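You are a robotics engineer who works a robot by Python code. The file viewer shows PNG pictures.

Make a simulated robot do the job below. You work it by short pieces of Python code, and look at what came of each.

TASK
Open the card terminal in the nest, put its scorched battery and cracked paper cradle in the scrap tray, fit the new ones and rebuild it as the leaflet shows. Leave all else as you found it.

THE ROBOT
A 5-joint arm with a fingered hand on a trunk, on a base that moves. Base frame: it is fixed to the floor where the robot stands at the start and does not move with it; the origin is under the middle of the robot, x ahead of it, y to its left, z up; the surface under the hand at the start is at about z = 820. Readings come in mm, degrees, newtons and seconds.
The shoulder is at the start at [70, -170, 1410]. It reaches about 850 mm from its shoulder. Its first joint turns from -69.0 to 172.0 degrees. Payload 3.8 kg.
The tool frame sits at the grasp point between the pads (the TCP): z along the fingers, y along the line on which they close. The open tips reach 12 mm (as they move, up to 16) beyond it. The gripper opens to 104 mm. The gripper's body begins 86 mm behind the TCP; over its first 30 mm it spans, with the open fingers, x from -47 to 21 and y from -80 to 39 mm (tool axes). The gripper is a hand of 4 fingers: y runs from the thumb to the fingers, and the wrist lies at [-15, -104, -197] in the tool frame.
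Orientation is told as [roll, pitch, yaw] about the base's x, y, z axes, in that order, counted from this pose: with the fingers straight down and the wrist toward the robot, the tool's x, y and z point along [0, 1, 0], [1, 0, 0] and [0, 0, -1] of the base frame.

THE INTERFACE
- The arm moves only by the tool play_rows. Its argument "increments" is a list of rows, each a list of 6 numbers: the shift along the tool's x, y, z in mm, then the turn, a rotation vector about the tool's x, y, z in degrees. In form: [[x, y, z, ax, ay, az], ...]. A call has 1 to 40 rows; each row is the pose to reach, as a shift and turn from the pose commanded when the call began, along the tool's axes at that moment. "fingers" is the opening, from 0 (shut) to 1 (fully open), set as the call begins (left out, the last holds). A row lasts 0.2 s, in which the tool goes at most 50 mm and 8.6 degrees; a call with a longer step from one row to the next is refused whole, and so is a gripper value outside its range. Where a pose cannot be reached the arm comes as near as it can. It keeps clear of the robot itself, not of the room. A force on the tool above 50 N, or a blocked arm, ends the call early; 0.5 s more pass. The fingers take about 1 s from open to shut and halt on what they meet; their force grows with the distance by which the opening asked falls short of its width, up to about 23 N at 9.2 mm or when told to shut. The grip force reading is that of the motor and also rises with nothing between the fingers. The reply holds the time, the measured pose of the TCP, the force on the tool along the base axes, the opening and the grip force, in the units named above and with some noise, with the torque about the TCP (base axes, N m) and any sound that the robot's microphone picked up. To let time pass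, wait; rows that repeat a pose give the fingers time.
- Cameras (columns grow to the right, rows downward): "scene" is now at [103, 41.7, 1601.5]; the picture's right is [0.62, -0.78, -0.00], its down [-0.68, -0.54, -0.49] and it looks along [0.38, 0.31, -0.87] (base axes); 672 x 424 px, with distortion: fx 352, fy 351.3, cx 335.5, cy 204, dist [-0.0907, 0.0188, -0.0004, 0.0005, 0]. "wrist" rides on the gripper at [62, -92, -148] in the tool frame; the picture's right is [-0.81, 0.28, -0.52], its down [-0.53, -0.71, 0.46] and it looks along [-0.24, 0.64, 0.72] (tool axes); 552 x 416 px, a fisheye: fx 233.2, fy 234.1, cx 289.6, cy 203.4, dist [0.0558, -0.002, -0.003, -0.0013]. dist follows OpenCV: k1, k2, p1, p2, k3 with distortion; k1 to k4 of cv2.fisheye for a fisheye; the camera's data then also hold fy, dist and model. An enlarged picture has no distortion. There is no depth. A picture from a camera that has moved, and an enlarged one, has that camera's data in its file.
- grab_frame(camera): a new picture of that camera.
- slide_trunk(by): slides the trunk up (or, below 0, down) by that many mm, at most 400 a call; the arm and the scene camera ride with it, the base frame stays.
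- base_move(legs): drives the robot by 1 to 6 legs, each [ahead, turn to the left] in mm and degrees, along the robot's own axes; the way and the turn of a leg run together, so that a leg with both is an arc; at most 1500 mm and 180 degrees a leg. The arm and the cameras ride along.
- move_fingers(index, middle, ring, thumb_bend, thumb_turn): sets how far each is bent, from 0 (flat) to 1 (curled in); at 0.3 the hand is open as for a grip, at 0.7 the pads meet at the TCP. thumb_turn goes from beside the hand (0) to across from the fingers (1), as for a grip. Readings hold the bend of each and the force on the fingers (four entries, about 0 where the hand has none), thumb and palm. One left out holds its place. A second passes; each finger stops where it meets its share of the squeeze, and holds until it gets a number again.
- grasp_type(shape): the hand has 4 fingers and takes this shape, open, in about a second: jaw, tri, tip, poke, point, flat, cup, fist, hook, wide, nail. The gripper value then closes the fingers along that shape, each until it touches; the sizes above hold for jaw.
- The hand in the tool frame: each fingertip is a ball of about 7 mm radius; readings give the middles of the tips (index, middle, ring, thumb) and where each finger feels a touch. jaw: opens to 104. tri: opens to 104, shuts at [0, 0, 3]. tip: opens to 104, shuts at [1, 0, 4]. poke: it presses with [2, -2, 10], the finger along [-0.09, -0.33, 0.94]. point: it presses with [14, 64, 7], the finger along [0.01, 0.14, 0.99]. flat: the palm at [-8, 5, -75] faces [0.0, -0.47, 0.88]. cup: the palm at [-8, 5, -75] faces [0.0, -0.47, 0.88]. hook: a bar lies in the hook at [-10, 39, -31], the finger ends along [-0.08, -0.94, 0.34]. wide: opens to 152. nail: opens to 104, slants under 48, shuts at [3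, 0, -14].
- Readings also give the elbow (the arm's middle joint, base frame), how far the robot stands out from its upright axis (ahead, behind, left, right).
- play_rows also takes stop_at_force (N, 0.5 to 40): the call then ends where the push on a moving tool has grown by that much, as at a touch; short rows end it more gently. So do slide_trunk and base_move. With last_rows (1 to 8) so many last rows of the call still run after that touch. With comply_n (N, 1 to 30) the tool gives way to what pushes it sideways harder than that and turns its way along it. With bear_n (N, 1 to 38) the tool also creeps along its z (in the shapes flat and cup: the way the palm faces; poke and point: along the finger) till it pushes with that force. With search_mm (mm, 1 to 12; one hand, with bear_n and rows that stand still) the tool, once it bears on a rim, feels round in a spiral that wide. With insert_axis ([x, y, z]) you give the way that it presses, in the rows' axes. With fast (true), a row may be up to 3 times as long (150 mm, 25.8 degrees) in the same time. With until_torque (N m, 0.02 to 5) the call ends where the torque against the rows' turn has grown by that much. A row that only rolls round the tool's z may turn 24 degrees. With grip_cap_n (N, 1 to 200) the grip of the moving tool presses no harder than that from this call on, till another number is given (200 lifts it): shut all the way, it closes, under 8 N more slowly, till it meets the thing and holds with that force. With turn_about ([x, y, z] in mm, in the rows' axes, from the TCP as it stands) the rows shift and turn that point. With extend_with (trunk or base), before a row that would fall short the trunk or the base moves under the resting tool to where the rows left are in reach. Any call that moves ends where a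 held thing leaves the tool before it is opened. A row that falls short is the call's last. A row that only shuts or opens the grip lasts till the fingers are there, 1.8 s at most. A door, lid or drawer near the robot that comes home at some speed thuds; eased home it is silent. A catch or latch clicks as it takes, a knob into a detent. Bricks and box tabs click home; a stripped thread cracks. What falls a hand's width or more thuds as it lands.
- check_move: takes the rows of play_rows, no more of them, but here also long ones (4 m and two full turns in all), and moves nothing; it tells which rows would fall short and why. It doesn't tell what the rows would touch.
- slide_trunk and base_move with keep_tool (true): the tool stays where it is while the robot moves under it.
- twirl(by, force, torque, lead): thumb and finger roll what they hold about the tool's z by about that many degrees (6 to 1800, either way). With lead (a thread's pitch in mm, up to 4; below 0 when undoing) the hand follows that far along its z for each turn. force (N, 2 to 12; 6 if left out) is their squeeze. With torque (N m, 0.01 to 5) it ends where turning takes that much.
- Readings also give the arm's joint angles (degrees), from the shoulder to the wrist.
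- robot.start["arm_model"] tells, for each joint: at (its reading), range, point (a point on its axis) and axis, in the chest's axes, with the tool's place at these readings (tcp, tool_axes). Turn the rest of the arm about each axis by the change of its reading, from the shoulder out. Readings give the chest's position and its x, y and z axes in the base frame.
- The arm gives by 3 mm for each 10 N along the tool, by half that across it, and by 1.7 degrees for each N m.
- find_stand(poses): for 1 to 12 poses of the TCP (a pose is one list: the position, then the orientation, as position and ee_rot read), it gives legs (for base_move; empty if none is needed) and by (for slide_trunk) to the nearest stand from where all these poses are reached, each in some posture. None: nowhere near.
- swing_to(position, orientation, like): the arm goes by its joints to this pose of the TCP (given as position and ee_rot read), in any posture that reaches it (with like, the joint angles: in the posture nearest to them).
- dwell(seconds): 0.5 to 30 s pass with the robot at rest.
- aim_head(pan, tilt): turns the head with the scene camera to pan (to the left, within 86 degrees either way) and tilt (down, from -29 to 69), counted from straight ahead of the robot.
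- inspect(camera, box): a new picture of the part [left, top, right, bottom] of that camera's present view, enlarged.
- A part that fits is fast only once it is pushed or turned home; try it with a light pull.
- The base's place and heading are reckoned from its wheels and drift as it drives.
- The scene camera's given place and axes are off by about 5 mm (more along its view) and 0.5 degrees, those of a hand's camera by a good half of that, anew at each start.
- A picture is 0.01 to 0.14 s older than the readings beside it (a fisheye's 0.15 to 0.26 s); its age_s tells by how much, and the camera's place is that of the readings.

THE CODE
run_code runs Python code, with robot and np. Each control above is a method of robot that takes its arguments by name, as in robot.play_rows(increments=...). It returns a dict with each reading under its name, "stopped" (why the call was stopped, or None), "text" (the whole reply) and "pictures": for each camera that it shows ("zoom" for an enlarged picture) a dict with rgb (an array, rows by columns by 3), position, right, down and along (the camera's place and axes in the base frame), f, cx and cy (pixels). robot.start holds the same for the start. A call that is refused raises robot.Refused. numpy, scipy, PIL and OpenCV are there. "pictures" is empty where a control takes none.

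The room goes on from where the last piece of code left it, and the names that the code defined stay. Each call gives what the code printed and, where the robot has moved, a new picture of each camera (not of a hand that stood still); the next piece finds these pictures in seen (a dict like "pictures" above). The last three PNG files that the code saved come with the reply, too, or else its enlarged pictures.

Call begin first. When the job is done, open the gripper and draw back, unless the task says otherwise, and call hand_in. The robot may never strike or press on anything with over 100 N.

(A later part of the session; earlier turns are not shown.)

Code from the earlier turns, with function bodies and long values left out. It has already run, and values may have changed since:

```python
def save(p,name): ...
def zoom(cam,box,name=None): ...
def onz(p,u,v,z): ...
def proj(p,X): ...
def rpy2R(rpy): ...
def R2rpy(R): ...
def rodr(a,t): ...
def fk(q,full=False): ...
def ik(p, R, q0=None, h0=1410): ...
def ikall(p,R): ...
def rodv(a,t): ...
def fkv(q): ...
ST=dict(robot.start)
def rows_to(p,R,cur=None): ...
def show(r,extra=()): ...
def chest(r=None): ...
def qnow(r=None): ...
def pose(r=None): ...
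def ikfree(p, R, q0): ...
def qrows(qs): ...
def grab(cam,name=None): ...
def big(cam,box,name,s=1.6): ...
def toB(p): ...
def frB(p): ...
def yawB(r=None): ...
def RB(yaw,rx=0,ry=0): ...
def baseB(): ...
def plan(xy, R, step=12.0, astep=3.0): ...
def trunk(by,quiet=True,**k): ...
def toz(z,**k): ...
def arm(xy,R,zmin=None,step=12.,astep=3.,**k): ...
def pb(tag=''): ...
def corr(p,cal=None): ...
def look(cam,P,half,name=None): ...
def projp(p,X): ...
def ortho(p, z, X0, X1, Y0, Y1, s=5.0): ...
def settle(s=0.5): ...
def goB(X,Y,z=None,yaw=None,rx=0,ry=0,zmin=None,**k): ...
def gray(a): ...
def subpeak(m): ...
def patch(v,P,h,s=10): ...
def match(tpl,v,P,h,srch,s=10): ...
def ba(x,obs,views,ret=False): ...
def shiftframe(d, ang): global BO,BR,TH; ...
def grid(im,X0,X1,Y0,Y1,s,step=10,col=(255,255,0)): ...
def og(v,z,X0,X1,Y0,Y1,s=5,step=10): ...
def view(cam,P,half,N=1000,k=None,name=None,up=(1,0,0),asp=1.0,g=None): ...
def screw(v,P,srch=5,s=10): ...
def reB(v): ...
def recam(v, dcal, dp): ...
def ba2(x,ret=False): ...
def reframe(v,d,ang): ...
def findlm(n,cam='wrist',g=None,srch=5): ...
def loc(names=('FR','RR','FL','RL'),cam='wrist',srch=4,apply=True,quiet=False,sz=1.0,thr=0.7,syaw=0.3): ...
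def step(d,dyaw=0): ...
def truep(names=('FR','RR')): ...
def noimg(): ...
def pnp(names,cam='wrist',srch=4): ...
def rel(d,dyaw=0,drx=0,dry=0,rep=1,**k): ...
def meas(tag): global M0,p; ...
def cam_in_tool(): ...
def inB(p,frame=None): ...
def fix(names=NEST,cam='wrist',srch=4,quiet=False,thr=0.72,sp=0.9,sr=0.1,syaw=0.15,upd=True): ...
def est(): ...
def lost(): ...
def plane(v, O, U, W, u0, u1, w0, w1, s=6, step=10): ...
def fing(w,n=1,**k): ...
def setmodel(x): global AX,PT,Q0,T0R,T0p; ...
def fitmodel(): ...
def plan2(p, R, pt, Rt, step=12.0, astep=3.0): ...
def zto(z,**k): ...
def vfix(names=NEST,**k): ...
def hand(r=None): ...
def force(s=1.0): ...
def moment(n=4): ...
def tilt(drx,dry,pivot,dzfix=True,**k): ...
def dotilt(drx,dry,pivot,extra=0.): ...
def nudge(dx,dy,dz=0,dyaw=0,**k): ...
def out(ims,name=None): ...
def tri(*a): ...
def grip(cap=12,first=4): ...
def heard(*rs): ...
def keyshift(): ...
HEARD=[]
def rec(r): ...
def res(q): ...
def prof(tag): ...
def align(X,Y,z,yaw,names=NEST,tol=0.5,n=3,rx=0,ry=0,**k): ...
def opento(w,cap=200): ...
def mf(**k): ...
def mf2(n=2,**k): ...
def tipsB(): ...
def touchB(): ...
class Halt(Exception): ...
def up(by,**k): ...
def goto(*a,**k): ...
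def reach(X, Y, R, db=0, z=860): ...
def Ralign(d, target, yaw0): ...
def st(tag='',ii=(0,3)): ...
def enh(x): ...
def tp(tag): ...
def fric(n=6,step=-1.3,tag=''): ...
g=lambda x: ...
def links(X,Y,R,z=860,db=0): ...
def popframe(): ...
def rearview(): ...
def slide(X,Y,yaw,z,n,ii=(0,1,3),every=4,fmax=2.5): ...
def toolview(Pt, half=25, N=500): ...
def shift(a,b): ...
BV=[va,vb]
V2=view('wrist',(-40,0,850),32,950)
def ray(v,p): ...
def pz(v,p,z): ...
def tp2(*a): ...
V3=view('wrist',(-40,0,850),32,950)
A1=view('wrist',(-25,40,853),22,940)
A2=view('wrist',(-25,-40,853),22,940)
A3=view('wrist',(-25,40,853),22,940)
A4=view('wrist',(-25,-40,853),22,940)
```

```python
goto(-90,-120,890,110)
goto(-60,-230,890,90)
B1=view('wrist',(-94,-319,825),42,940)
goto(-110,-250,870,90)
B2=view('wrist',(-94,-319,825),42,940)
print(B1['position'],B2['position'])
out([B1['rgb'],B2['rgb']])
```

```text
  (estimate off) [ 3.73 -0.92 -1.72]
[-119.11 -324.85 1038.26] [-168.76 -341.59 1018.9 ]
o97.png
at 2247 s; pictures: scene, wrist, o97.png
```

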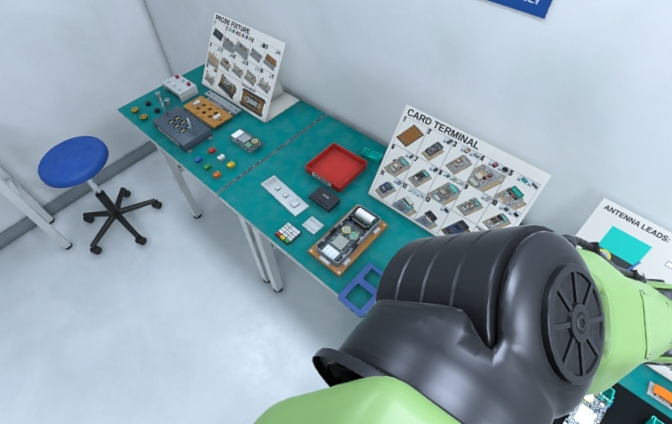

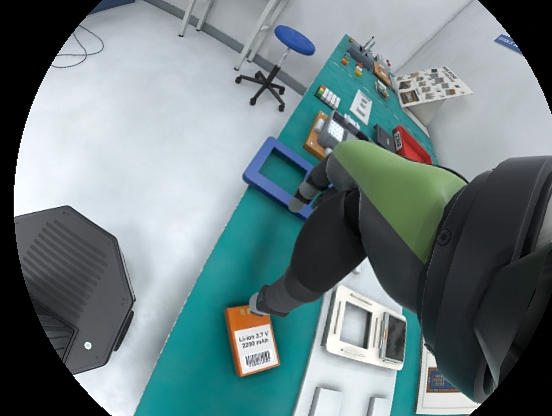

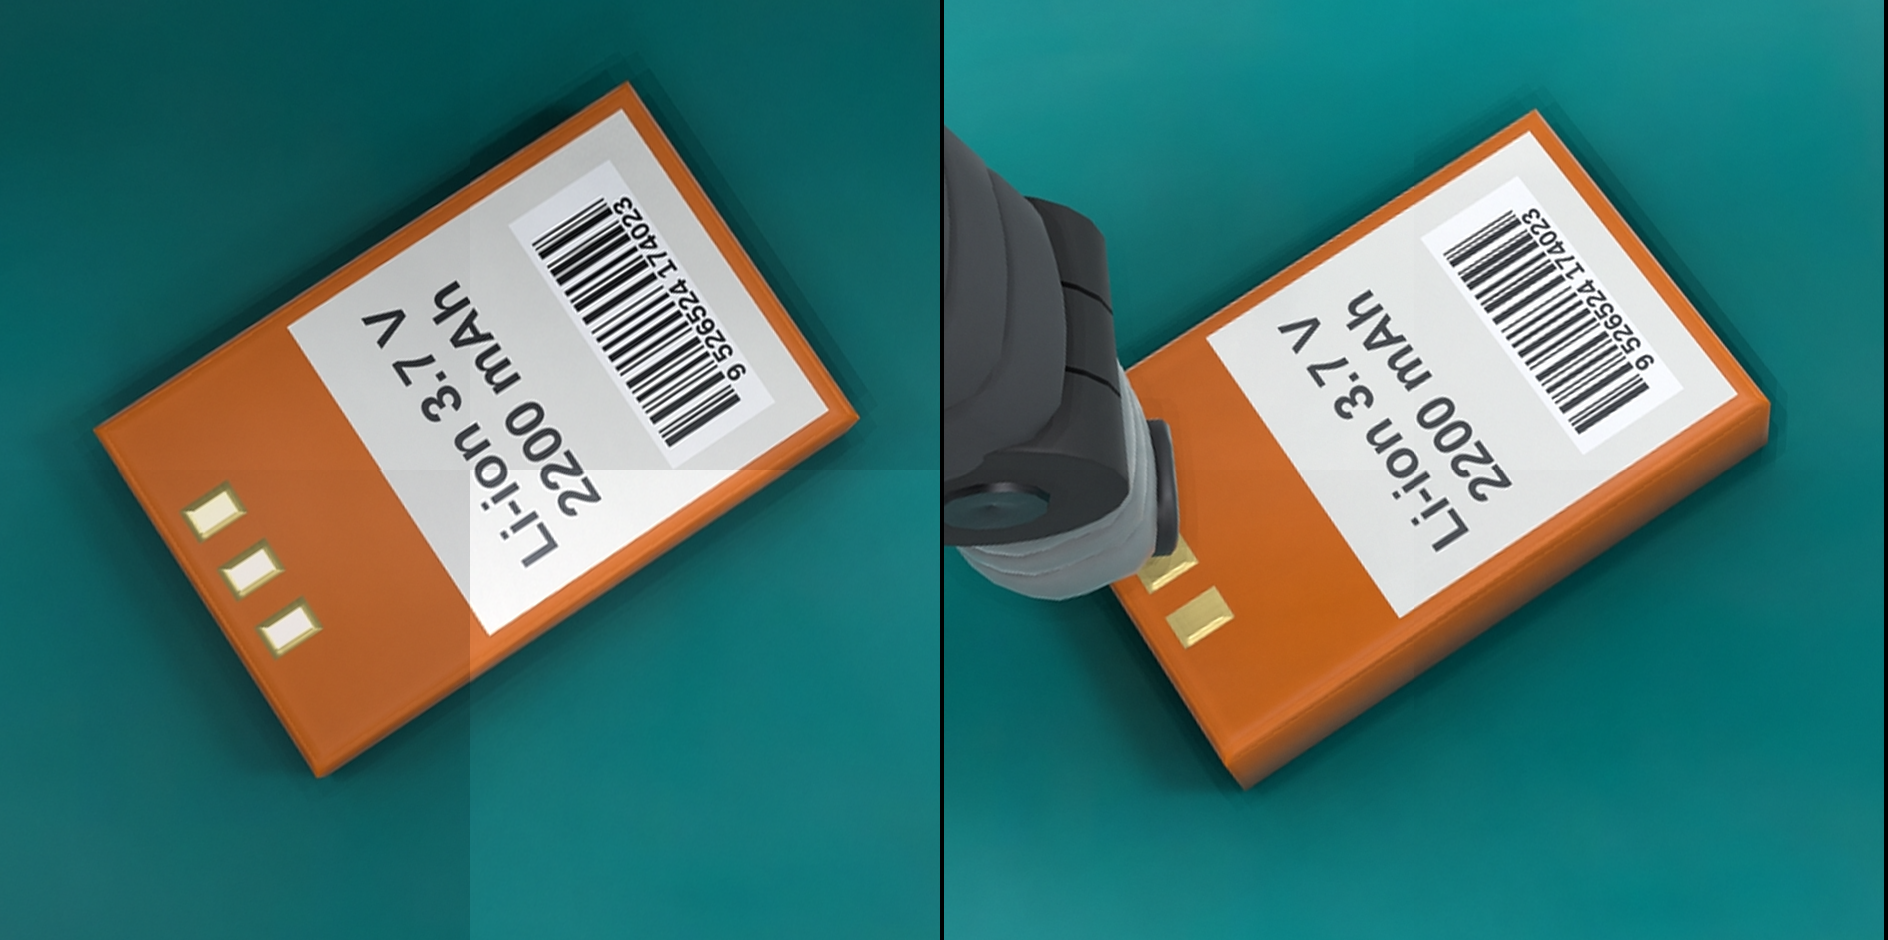

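```python
for p,q in [((288,326),(263,338)),((622,110),(585,131)),((829,410),(793,394)),((489,636),(455,617))]:
    print(tp2((B1,p),(B2,q)))
zt=tp2((B1,(489,636)),(B2,(455,617)))[2]
C=[pz(B1,p,zt-0.5) for p in [(95,431),(628,82),(858,417),(319,776)]]
print(np.round(C,1),[np.linalg.norm(C[i]-C[i-1]).round(1) for i in range(4)])
for z in (819,820,821,822): print(z,pz(B2,(301,789),z).round(1))
print(pz(B2,(284,762),zt-0.5))
z=robot.inspect(camera='scene',box=[405,125,475,185])
from PIL import Image
out([z['pictures']['zoom']['rgb']])
```

```text
[ -82.39 -302.15  830.83    1.17]
[ -63.22 -331.45  830.88    1.25]
[ -90.06 -349.06  830.95    1.37]
[-109.65 -319.76  832.47    1.2 ]
[[ -91.3 -286.6  832. ]
 [ -60.6 -333.1  832. ]
 [ -90.4 -352.7  832. ]
 [-121.1 -306.3  832. ]] [np.float64(35.7), np.float64(55.8), np.float64(35.7), np.float64(55.6)]
819 [-121.2 -303.3  819. ]
820 [-121.5 -303.5  820. ]
821 [-121.7 -303.7  821. ]
822 [-121.9 -303.9  822. ]
[-122.   -304.31  831.97]
o98.png
at 2247 s; pictures: o98.png
```

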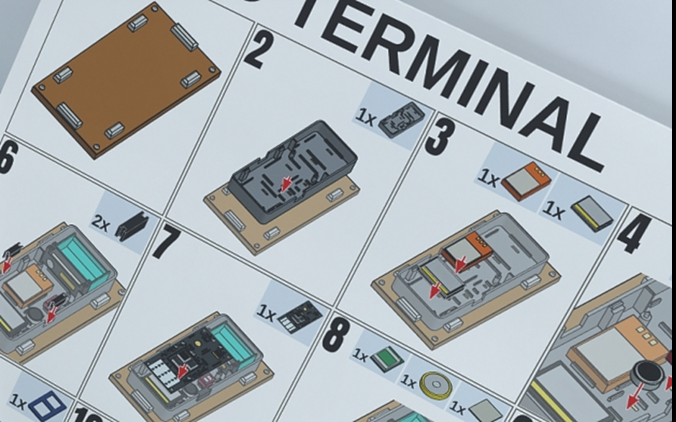

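```python
goto(-60,-120,890,90)
goto(-25.5,-41,880,90)
rec(robot.grasp_type(shape='nail')); opento(14)
vfix(srch=6,sp=2)
align(-25.5,-41,860,90)
print(tipsB().round(1),ST['fingertips'])
K0=view('wrist',(-25.5,-40.5,857),22,900)
out([K0['rgb'],og(K0,857.5,-45,-5,-55,-25,s=22,step=5)])
```

```text
fix ['FR', 'RR', 'FL'] err 0.01 d [-0.44  1.11 -0.18  0.02  0.03 -0.02] TCP [-23.54 -39.75 878.14] rpy [-0.19  0.18 89.65]
aligned [-25.29 -41.16 860.56] [-0.13  0.23 90.17] tries 1
[[-28.5 -27.3 874.4]
 [-16.1 -44.9 907.4]
 [ -0.8 -47.7 916.8]
 [-27.8 -56.4 875.4]] [[3.1, 13.8, -13.9], [-9.3, -4.0, -46.8], [-24.6, -6.8, -56.2], [2.5, -15.3, -14.8]]
o99.png
at 2262 s; pictures: scene, wrist, o99.png
```

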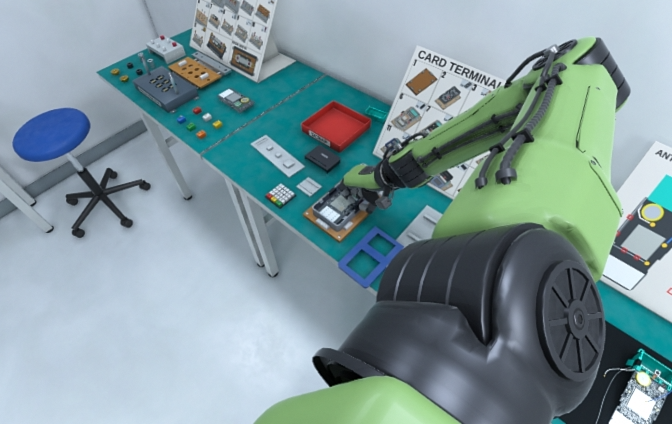

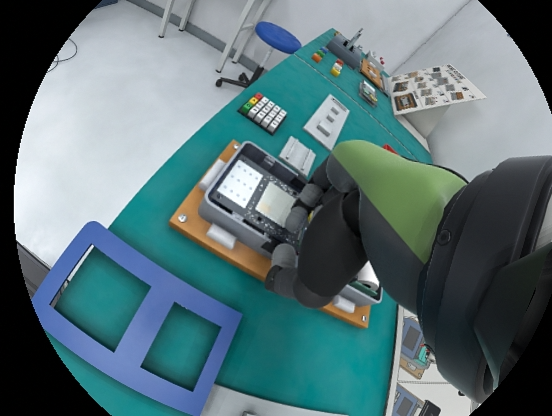

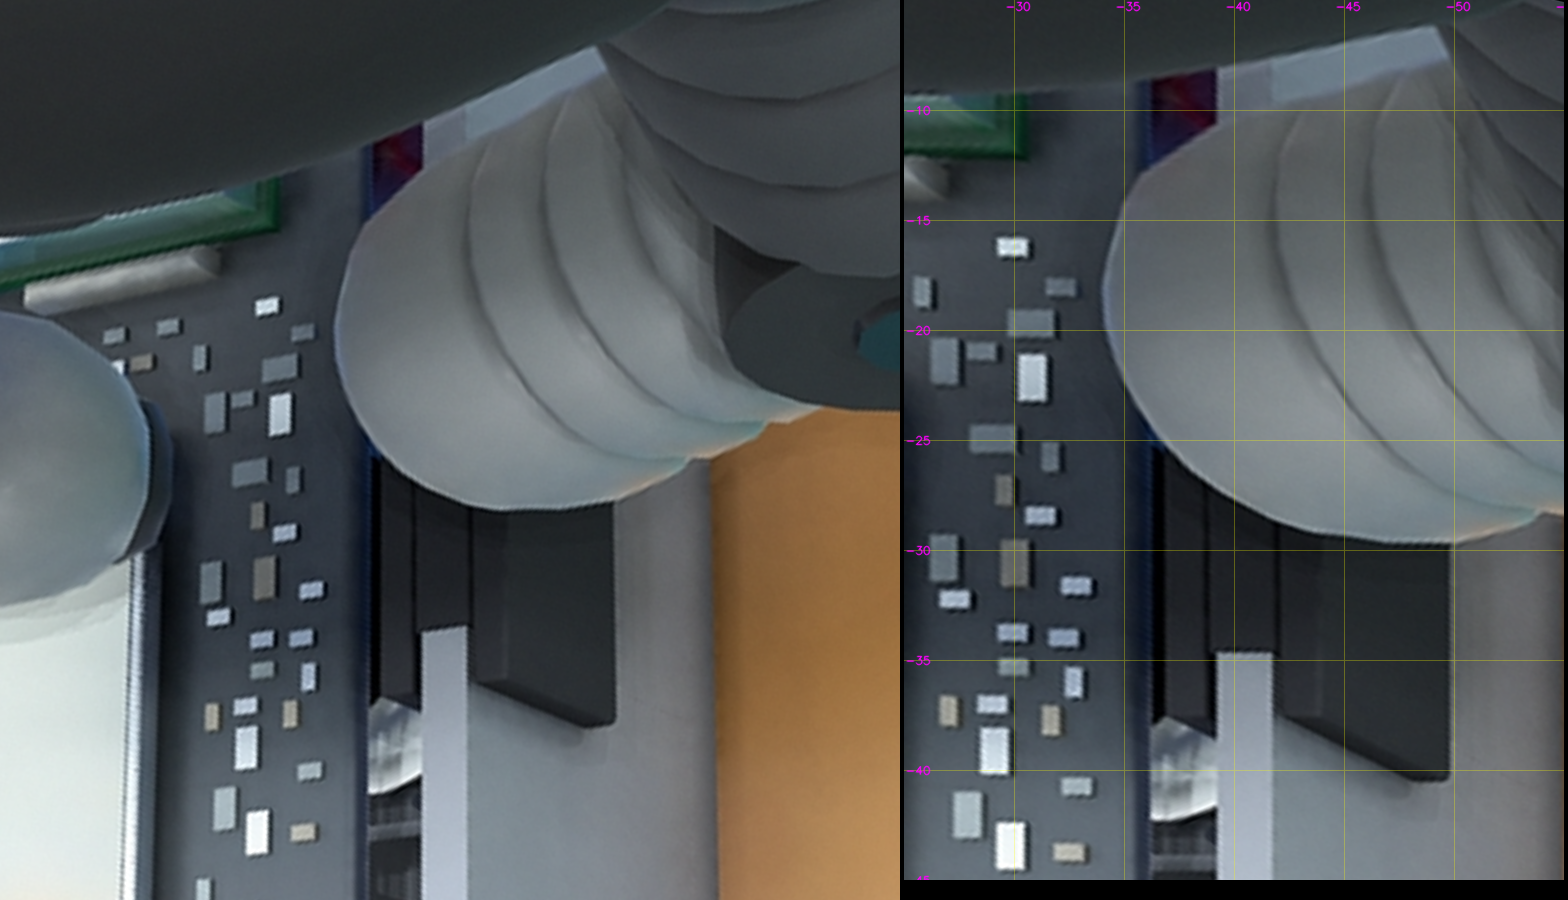

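```python
align(-23,-41.5,856,90)
zto(849.2,stop_at_force=2)
print(est()[0],tipsB()[[0,3]].round(1),ST['finger forces'])
a=view('wrist',(-27,-40.5,857),18,630)
opento(7,2); print(ST['width'],ST['finger forces'])
b=view('wrist',(-27,-40.5,857),18,630)
grip(3,2)
print(ST['width'],ST['finger forces'],tipsB()[[0,3]].round(1),touchB(),force(0.6))
c=view('wrist',(-27,-40.5,857),18,630)
out([a['rgb'],b['rgb'],c['rgb']])
```

```text
aligned [-22.55 -41.2  855.84] [ 0.25 -0.21 90.18] tries 3
[-22.55 -41.2  849.2 ] [[-25.6 -27.5 863.2]
 [-24.9 -56.6 864. ]] [0.1, 0.0, 0.1, 0.0, 0.1, 0.0]
8.5 [0.0, 0.1, 0.0, 0.0, 0.1, 0.0]
w 0.1 ff 2.9 [0.0, 0.0, 0.0, 0.0, 0.1, 0.0] tips [[4.2, 5.0, -13.4], [-8.2, -3.5, -53.4], [-24.8, -5.8, -60.6], [2.5, -7.2, -16.5]] F [-0.7, 0.0, -0.3] M [0.01, 0.05, -0.03]
touch None F [-0.19 -0.1   0.09]
0.1 [0.0, 0.0, 0.0, 0.0, 0.1, 0.0] [[-26.7 -36.3 862.6]
 [-25.  -48.5 865.7]] [] [ 0.08  0.05 -0.13]
o100.png
at 2274 s; pictures: scene, wrist, o100.png
```

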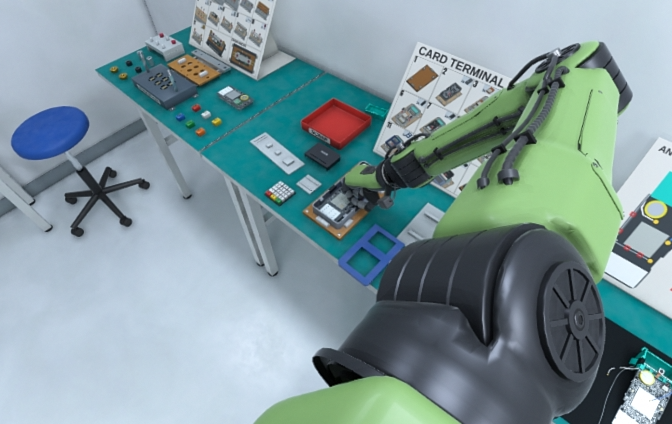

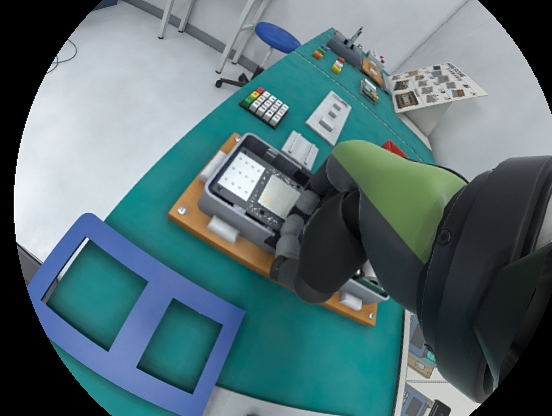

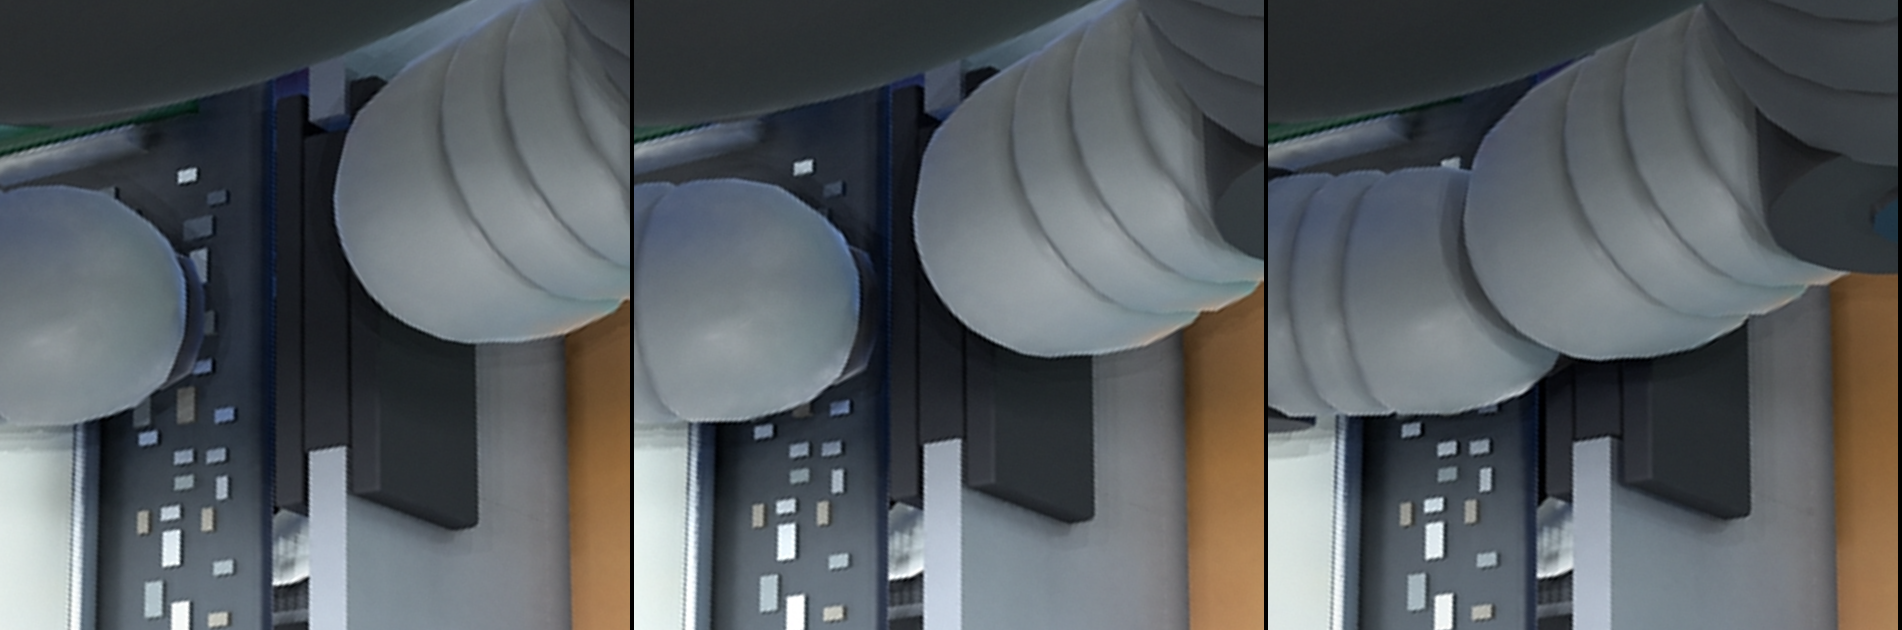

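```python
opento(14); up(15)
vfix()
goto(30,-105,860,90)
vfix()
for w in (14,33,46,52,56,60):
    opento(w)
    ft=np.array(ST['fingertips'])
    z0=819.6+max(ft[0,2],ft[3,2])+13
    zto(z0)
    up(-12,stop_at_force=1.5)
    e=est()[0]; T=tipsB()
    print(w,ST['width'],'tcp',e.round(1),'F',force(0.5),'ff',ST['finger forces'],'\n   tips',T[[0,3]].round(1).tolist(),'touch',[None if t is None else t.round(1).tolist() for t in touchB()])
    up(-1.0); settle(0.5); T=tipsB()
    print('   +1: ff',ST['finger forces'],T[[0,3]].round(1).tolist(),'touch',[None if t is None else t.round(1).tolist() for t in touchB()])
    up(14)
noimg()
```

```text
fix ['FR', 'RR', 'FL'] err 0.02 d [-0.25  0.66  0.7   0.05  0.01  0.1 ] TCP [-22.4  -41.67 864.19] rpy [ 0.24 -0.17 90.16]
fix ['FR'] err 0.01 d [ 1.17  0.19 -0.31 -0.   -0.05 -0.08] TCP [  30.9  -105.24  860.61] rpy [-0.05  0.09 90.15]
t 2284.3 pos [574.0, 90.4, 812.6] rot [0.0, 0.1, 98.9] F [0.8, 0.7, 2.5] w 14.3 h 1309.4 q [-52.8, 77.4, 86.5, 1.9, 79.6] stop the force on the tool changed by as much as was asked; the commanded pose is now the measured one
14 14.3 tcp [  30.9 -105.2  813.9] F [1.18 0.6  1.91] ff [2.0, 0.0, 0.0, 0.1, 0.1, 0.1] 
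   tips [[28.2, -91.2, 827.8], [29.1, -119.6, 829.4]] touch [[23.8, -88.6, 820.8], None, None, None]
   +1: ff [2.8, 0.0, 0.0, 0.0, 0.1, 0.0] [[28.2, -91.2, 826.8], [29.1, -119.6, 828.4]] touch [[25.2, -91.0, 819.4], None, None, None]
t 2290.3 pos [573.7, 90.7, 814.6] rot [0.0, 0.1, 98.9] F [1.1, -2.1, -0.1] w 32.7 h 1312.3 q [-52.7, 77.3, 86.5, 1.8, 79.5] stop the force on the tool changed by as much as was asked; the commanded pose is now the measured one
33 32.7 tcp [  30.9 -105.2  815.5] F [ 0.14 -0.6   0.52] ff [1.1, 0.0, 0.0, 0.0, 0.0, 0.0] 
   tips [[29.2, -82.9, 829.3], [28.9, -129.0, 831.2]] touch [[29.6, -59.9, 829.1], None, None, None]
   +1: ff [2.0, 0.0, 0.0, 0.1, 0.0, 0.0] [[28.9, -80.6, 827.0], [28.9, -129.0, 830.2]] touch [[30.7, -60.2, 829.0], None, None, None]
t 2296.0 pos [573.7, 90.7, 816.8] rot [0.0, -0.4, 98.8] F [1.5, 0.6, 1.2] w 45.7 h 1313.5 q [-52.3, 76.7, 86.4, 1.9, 78.9] stop the force on the tool changed by as much as was asked; the commanded pose is now the measured one
46 45.7 tcp [  30.9 -105.2  817.7] F [ 0.22 -0.91  1.83] ff [2.2, 0.1, 0.1, 0.0, 0.1, 0.0] 
   tips [[29.7, -75.5, 831.8], [30.1, -136.1, 832.8]] touch [[30.9, -58.7, 830.3], None, None, None]
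   +1: ff [8.1, 0.0, 0.0, 0.1, 0.0, 0.0] [[29.7, -75.5, 830.8], [30.1, -136.1, 831.8]] touch [[31.0, -59.5, 829.7], None, None, None]
t 2301.7 pos [574.1, 92.1, 818.2] rot [0.0, -0.2, 98.7] F [1.8, -0.6, 2.7] w 52.0 h 1316.5 q [-52.4, 76.7, 86.4, 1.8, 78.9] stop the force on the tool changed by as much as was asked; the commanded pose is now the measured one
52 52.0 tcp [  30.9 -105.2  820. ] F [-0.46 -0.62  1.06] ff [0.4, 0.1, 0.1, 0.0, 0.0, 0.1] 
   tips [[31.2, -72.4, 830.7], [31.6, -138.9, 831.5]] touch [[31.0, -59.2, 830.9], None, None, None]
   +1: ff [4.2, 0.0, 0.0, 0.1, 0.0, 0.0] [[30.8, -73.2, 830.4], [31.6, -138.9, 830.5]] touch [[31.3, -59.4, 830.4], None, None, None]
t 2307.4 pos [573.3, 90.7, 823.0] rot [-0.1, 0.1, 98.8] F [0.7, -0.6, 0.5] w 55.6 h 1318.7 q [-52.7, 77.2, 86.5, 1.8, 79.4] stop the force on the tool changed by as much as was asked; the commanded pose is now the measured one
56 55.6 tcp [  30.9 -105.2  822.9] F [ 0.11 -0.59  0.57] ff [0.5, 0.0, 0.0, 0.1, 0.0, 0.1] 
   tips [[30.9, -69.7, 830.6], [31.0, -141.7, 832.1]] touch [[31.4, -58.9, 831.1], None, None, None]
   +1: ff [2.5, 0.1, 0.0, 0.1, 0.0, 0.0] [[31.0, -71.5, 829.4], [31.0, -141.7, 831.1]] touch [[30.1, -59.1, 830.7], None, None, None]
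t 2313.2 pos [574.4, 90.4, 825.6] rot [-0.1, 0.0, 98.7] F [0.4, 0.3, 0.9] w 59.9 h 1321.9 q [-52.8, 77.2, 86.4, 1.9, 79.4] stop the force on the tool changed by as much as was asked; the commanded pose is now the measured one
60 59.9 tcp [  30.9 -105.2  826.8] F [-0.15 -0.14  0.31] ff [0.1, 0.0, 0.0, 0.0, 0.0, 0.1] 
   tips [[30.8, -68.7, 831.5], [31.0, -143.2, 833.2]] touch []
   +1: ff [1.0, 0.0, 0.0, 0.1, 0.0, 0.0] [[30.8, -69.5, 830.5], [31.0, -143.2, 832.2]] touch [[31.1, -59.2, 830.5], None, None, None]
at 2316 s; pictures: scene, wrist, a.png
```

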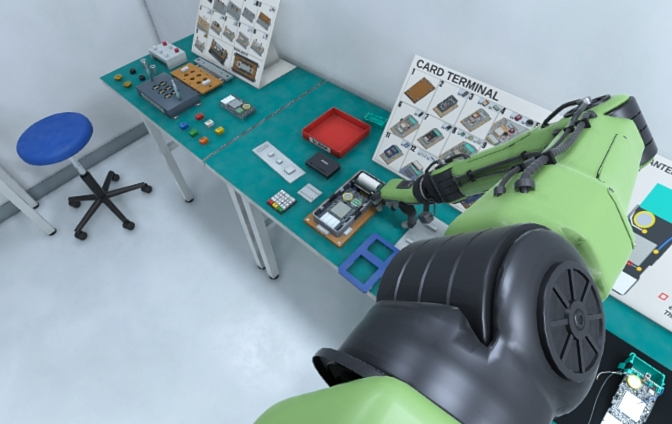

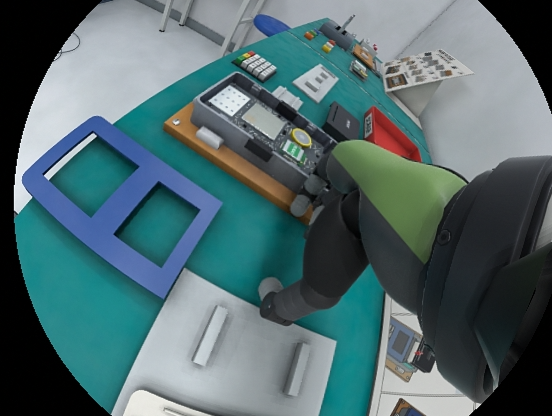

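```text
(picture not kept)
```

```python
for n,p,q in [('key RO',(566,226),(508,184)),('key FO',(564,738),(508,722)),('key RI',(418,235),(369,192)),('key FI',(418,750),(369,727)),('rim FI',(475,693),(417,664)),('rim FO',(526,691),(468,663)),('rim RI',(475,276),(418,229)),('rim RO',(528,274),(468,227))]:
    print(n,tp2((A2,p),(A4,q)))
for n,p,q in [('L key RO',(356,210),(339,189)),('key FO',(360,724),(338,717)),('key RI',(508,214),(456,175)),('key FI',(508,734),(454,713)),('rim FO',(398,690),(362,673)),('rim FI',(450,692),(405,671)),('rim RO',(395,272),(364,241)),('rim RI',(449,274),(406,238)),('bot FI',(548,662),(600,722))]:
    print(n,tp2((A1,p),(A3,q)))
```

```text
key RO [-12.46 -43.47 857.28   0.02]
key FO [-37.13 -43.49 857.36   0.02]
key RI [-12.42 -36.61 857.39   0.07]
key FI [-37.22 -36.57 857.01   0.01]
rim FI [-34.42 -39.16 857.58   0.  ]
rim FO [-34.48 -41.62 857.61   0.04]
rim RI [-14.39 -39.17 857.69   0.07]
rim RO [-14.45 -41.63 857.68   0.07]
L key RO [-11.77  44.4  857.26   0.04]
key FO [-36.56  44.45 857.15   0.07]
key RI [-11.74  37.51 856.93   0.09]
key FI [-36.57  37.41 857.15   0.11]
rim FO [-34.58  42.53 857.64   0.1 ]
rim FI [-34.57  40.1  857.44   0.1 ]
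rim RO [-14.46  42.53 857.63   0.04]
rim RI [-14.5   40.1  857.44   0.07]
bot FI [-36.66  37.37 846.51   0.01]
at 2316 s; pictures: none, as the robot has not moved
```

```python
zto(865); opento(14)
goto(-22.5,-41.2,868,90)
align(-22.5,-41.2,857,90)
print(ST['position'],est()[0])
zto(846.3,stop_at_force=2)
vfix()
print(ST['position'],est()[0],tipsB()[[0,3]].round(1),ST['finger forces'])
a=view('wrist',(-27,-40.5,857),18,630)
opento(7,2); print(ST['width'],ST['finger forces'],tipsB()[[0,3]].round(1),touchB())
b=view('wrist',(-27,-40.5,857),18,630)
grip(3,2)
print(ST['width'],ST['finger forces'],tipsB()[[0,3]].round(1),touchB(),force(0.6))
c=view('wrist',(-27,-40.5,857),18,630)
out([a['rgb'],b['rgb'],c['rgb']])
```

```text
aligned [-23.11 -41.73 857.15] [-0.12  0.02 90.13] tries 3
[511.6, 145.0, 857.1] [-23.11 -41.73 857.15]
fix ['FR', 'RR', 'FL'] err 0.02 d [ 1.05  0.51 -0.53  0.01 -0.01 -0.02] TCP [-22.48 -40.98 845.84] rpy [-0.07  0.12 90.17]
[510.9, 146.7, 845.1] [-22.48 -40.98 845.84] [[-25.9 -27.5 860.2]
 [-24.2 -55.8 860.5]] [0.0, 0.1, 0.1, 0.1, 0.0, 0.1]
8.2 [0.1, 0.0, 0.0, 0.1, 0.0, 0.0] [[-25.9 -30.5 860.4]
 [-25.9 -53.2 861.1]] []
w 3.1 ff 2.6 [3.3, 0.0, 0.0, 0.1, 2.2, 0.0] tips [[3.5, 7.6, -12.6], [-8.1, -4.4, -52.8], [-25.3, -5.4, -61.2], [2.6, -10.4, -15.0]] F [0.1, 2.0, 2.1] M [-0.03, 0.01, -0.05]
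touch [[1.8, 2.4, -8.9], None, None, [1.0, -5.0, -8.5]] F [0.05 1.78 1.25]
3.1 [3.3, 0.0, 0.0, 0.1, 2.2, 0.0] [[-26.  -33.4 858.4]
 [-25.1 -51.4 860.9]] [array([-24.3, -38.6, 854.7]), None, None, array([-23.5, -46. , 854.4])] [0.15 1.67 0.84]
o101.png
at 2335 s; pictures: scene, wrist, o101.png
```

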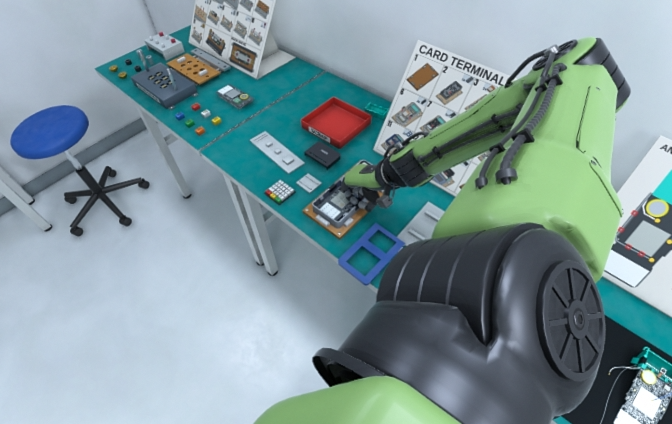

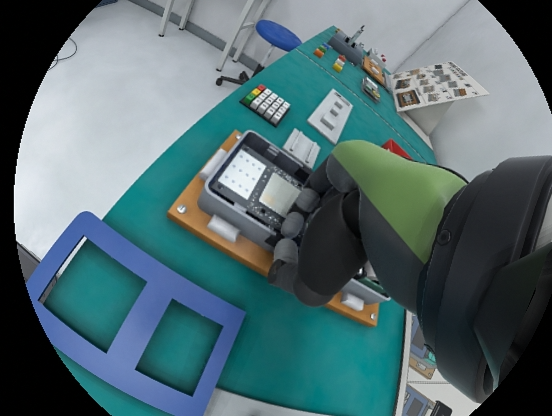

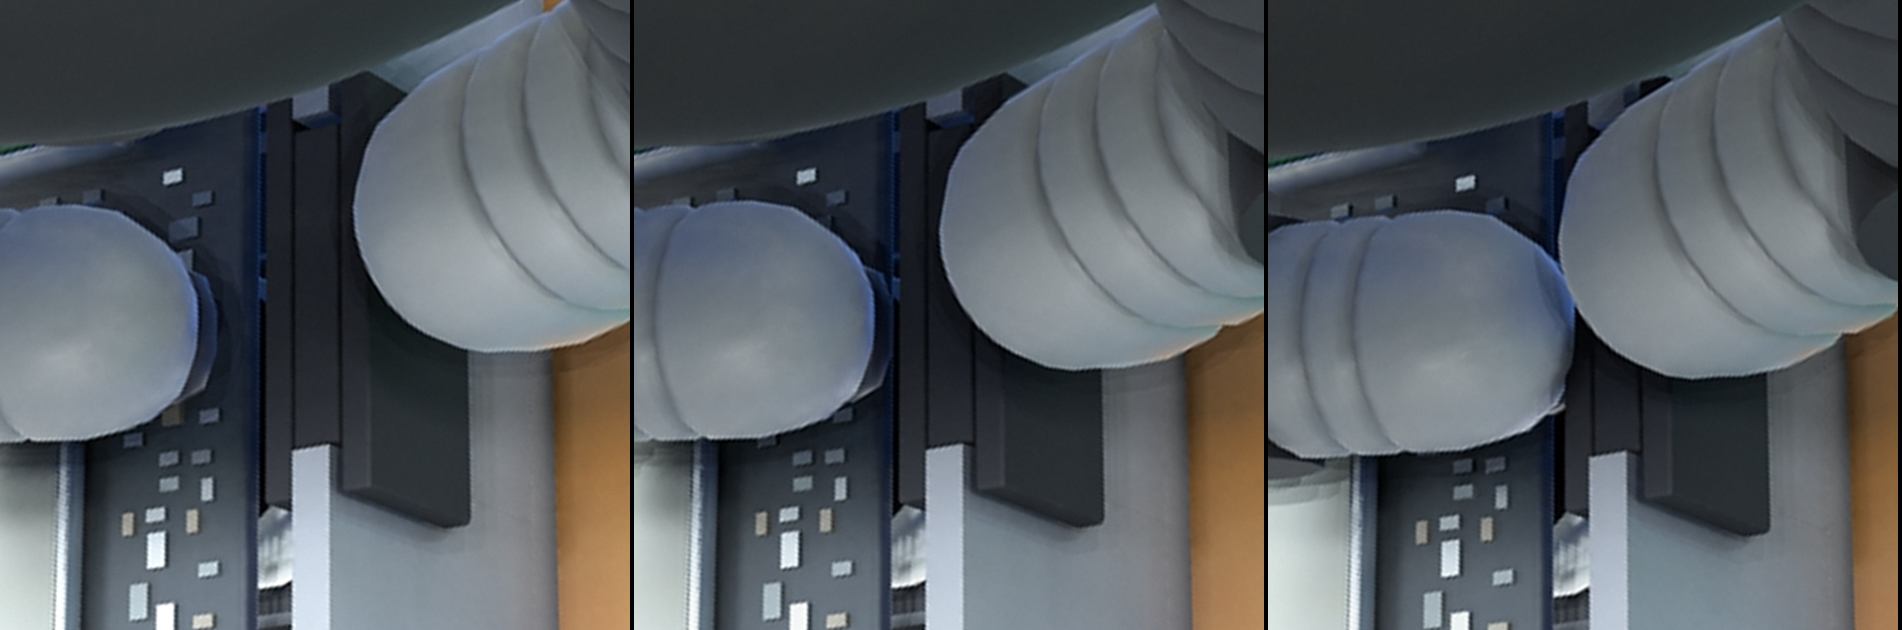

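```python
nudge(0,1.0,-0.3); print(force(1.0),ST['finger forces'])
ims=[]
KR=[]
for dz in (3,4,3,2):
    up(dz,stop_at_force=2.5); settle(0.5)
    print(est()[0].round(2),force(0.6),ST['width'],ST['finger forces'])
    v=view('wrist',(-32,-40.5,857),16,470); ims.append(v['rgb']); KR.append(v)
out(ims)
```

```text
[0.38 0.07 2.67] [3.4, 0.0, 0.0, 0.0, 3.9, 0.1]
[-22.48 -39.98 848.54] [-0.06  0.17  0.17] 2.8 [2.4, 0.0, 0.1, 0.0, 2.3, 0.0]
[-22.48 -39.98 852.54] [ 0.18  0.17 -0.58] 2.8 [2.4, 0.0, 0.0, 0.0, 2.4, 0.1]
[-22.48 -39.98 855.54] [-0.27  0.14  0.18] 2.2 [2.8, 0.0, 0.0, 0.1, 2.7, 0.1]
[-22.48 -39.98 857.54] [ 0.24 -0.23  0.38] 2.2 [2.7, 0.0, 0.0, 0.1, 2.5, 0.1]
o102.png
at 2346 s; pictures: scene, wrist, o102.png
```

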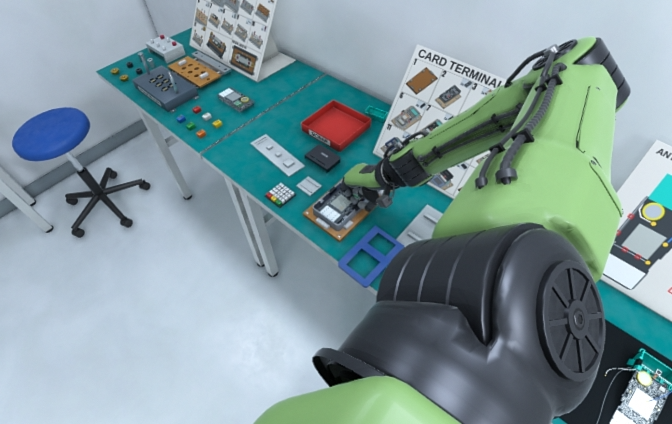

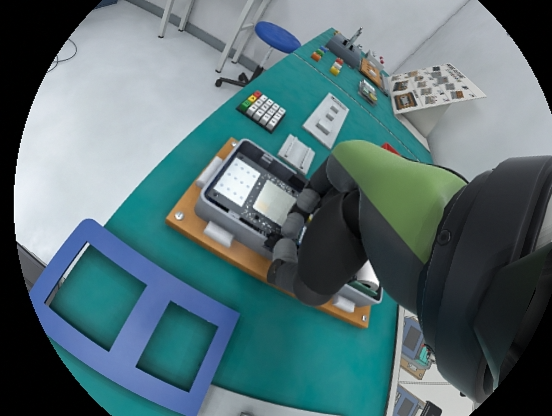

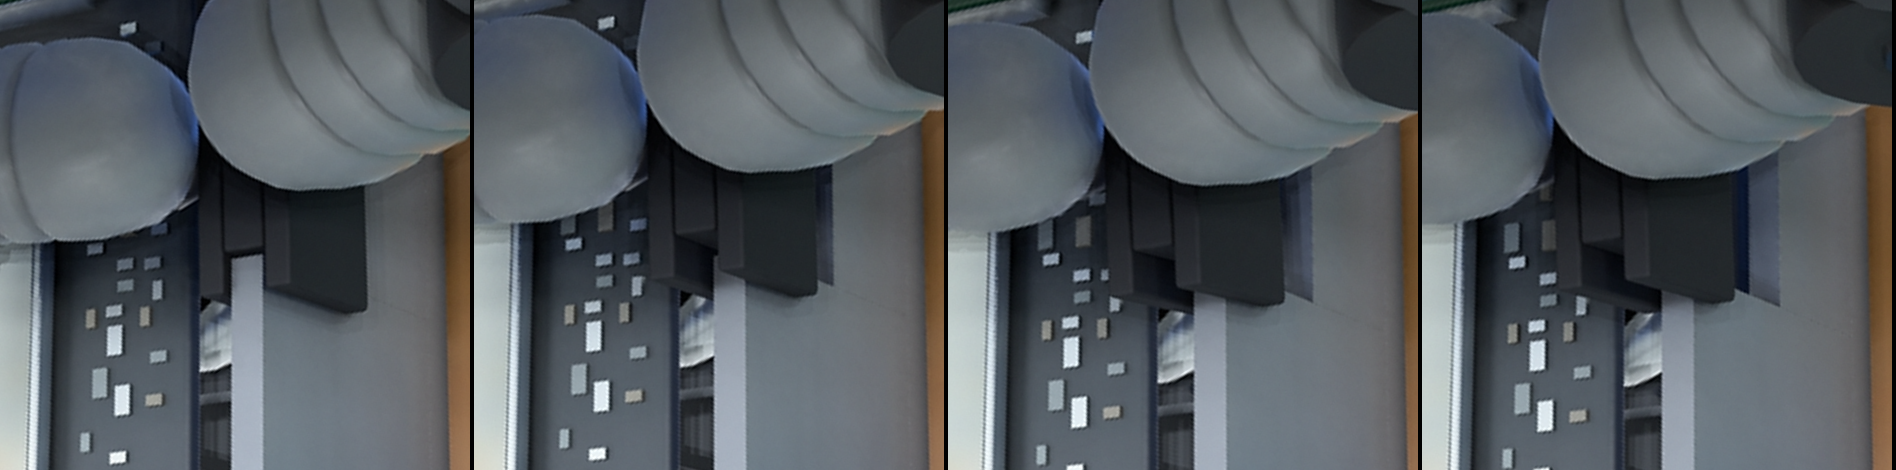

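```python
ims=[]
for dz in (2,2,4):
    up(dz,stop_at_force=2.5); settle(0.5)
    print(est()[0].round(2),force(0.6),ST['width'],ST['finger forces'],ST['touch'],ST['fingertips'][0],ST['fingertips'][3])
    v=view('wrist',(-32,-40.5,est()[0][2]+3),14,630); ims.append(v['rgb']); KR.append(v)
out(ims)
```

```text
[-22.48 -39.98 859.54] [-0.11  0.19 -0.16] 2.2 [2.6, 0.0, 0.1, 0.0, 2.5, 0.0] [[0.5, 1.7, -7.9], None, None, [-1.2, -5.4, -7.2]] [4.4, 7.6, -13.2] [2.8, -10.0, -15.0]
[-22.48 -39.98 861.54] [-0.16  0.28 -0.46] 2.1 [2.3, 0.0, 0.1, 0.0, 2.3, 0.1] [[-1.0, 3.1, -7.2], None, None, [-1.9, -4.9, -7.9]] [4.4, 7.6, -13.2] [2.1, -10.4, -14.8]
[-22.48 -39.98 865.54] [0.21 0.36 0.21] 2.1 [2.3, 0.0, 0.0, 0.0, 2.2, 0.1] [[-1.9, 2.4, -6.5], None, None, [-1.3, -5.2, -6.4]] [4.4, 7.6, -13.2] [2.1, -10.4, -14.8]
o103.png
at 2351 s; pictures: scene, wrist, o103.png
```

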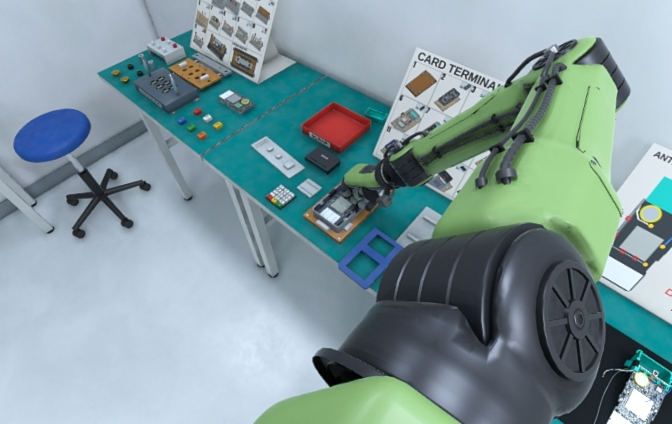

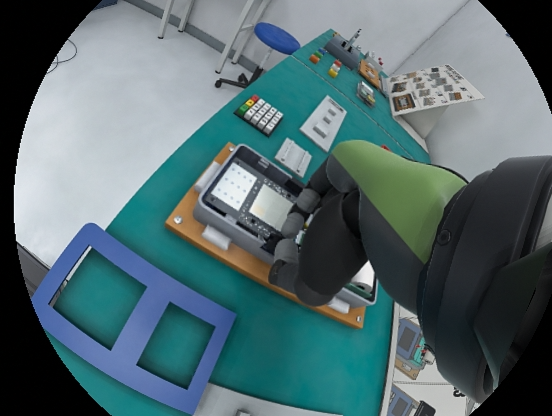

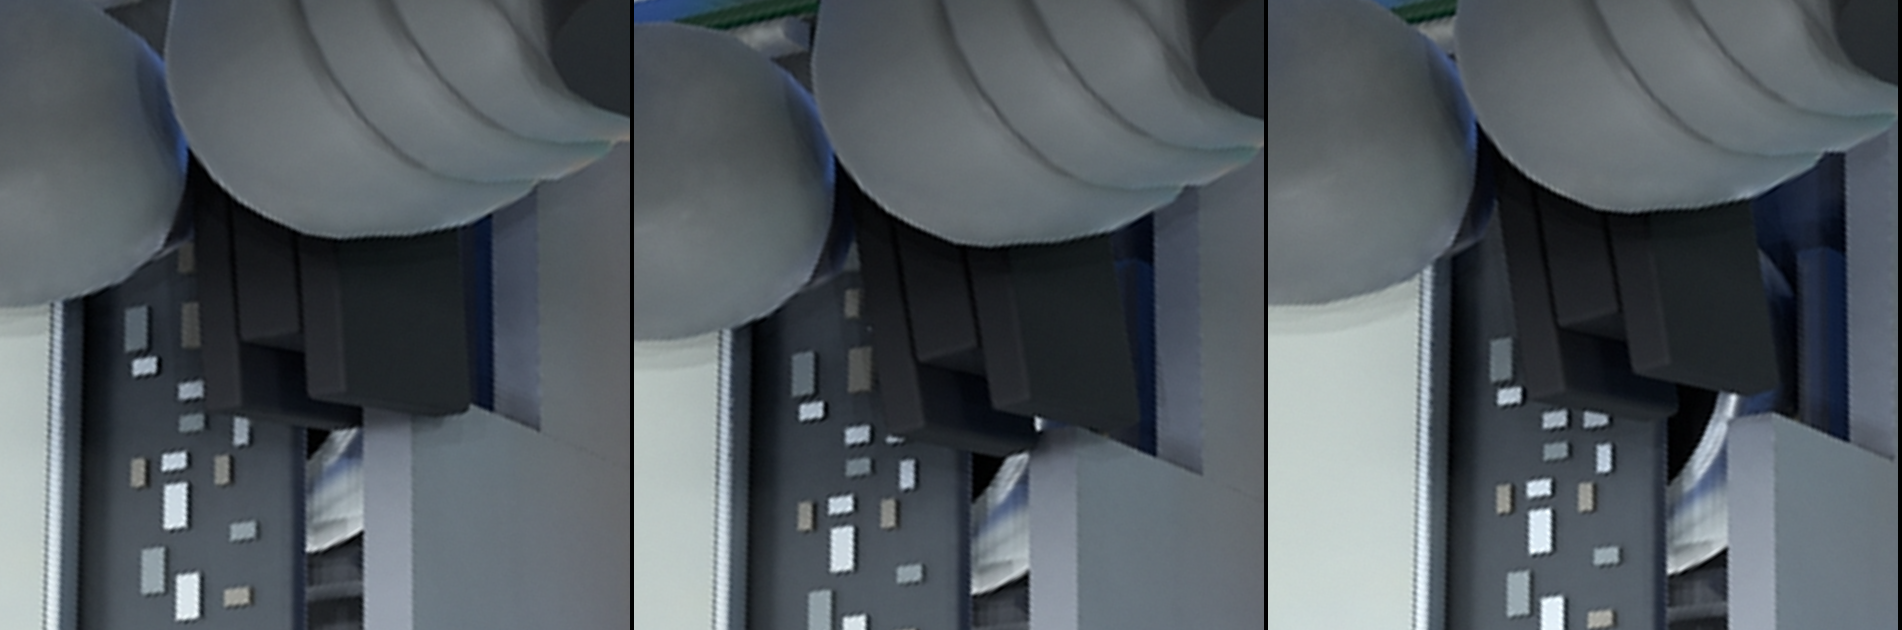

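```python
up(6)
goto(10,-104,870,90)
vfix()
zto(826)
ims=[view('wrist',(2,-104,est()[0][2]+2),14,470)['rgb']]
for i in range(3):
    up(-2 if i<2 else -1.5,stop_at_force=1.2); settle(0.5)
    print(est()[0].round(2),force(0.6),ST['width'],ST['finger forces'])
    ims.append(view('wrist',(2,-104,est()[0][2]+2),14,470)['rgb'])
out(ims)
```

```text
fix ['FR'] err 0.00 d [ 0.55  0.26  0.05  0.01 -0.02 -0.05] TCP [   9.03 -105.03  869.54] rpy [ 0.03 -0.02 89.61]
[   9.03 -105.03  824.  ] [-0.27 -0.03  0.31] 2.6 [2.5, 0.1, 0.1, 0.1, 2.6, 0.0]
t 2359.2 pos [551.7, 88.0, 823.5] rot [0.1, 0.1, 98.3] F [-0.1, -0.1, 1.2] w 3.0 h 1320.9 q [-52.7, 76.3, 90.9, -2.8, 79.0] stop the force on the tool changed by as much as was asked; the commanded pose is now the measured one
[   9.03 -105.03  823.7 ] [-0.48  0.    0.84] 3.0 [2.9, 0.1, 0.0, 0.0, 3.3, 0.1]
t 2361.3 pos [551.7, 88.2, 823.4] rot [0.1, 0.0, 98.3] F [-0.1, -0.5, 1.1] w 2.7 h 1320.9 q [-52.6, 76.2, 90.9, -2.9, 78.9] stop the force on the tool changed by as much as was asked; the commanded pose is now the measured one
[   9.03 -105.03  823.65] [-0.25 -0.17  1.37] 2.7 [3.0, 0.0, 0.0, 0.1, 3.6, 0.0]
o104.png
at 2362 s; pictures: scene, wrist, o104.png
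```

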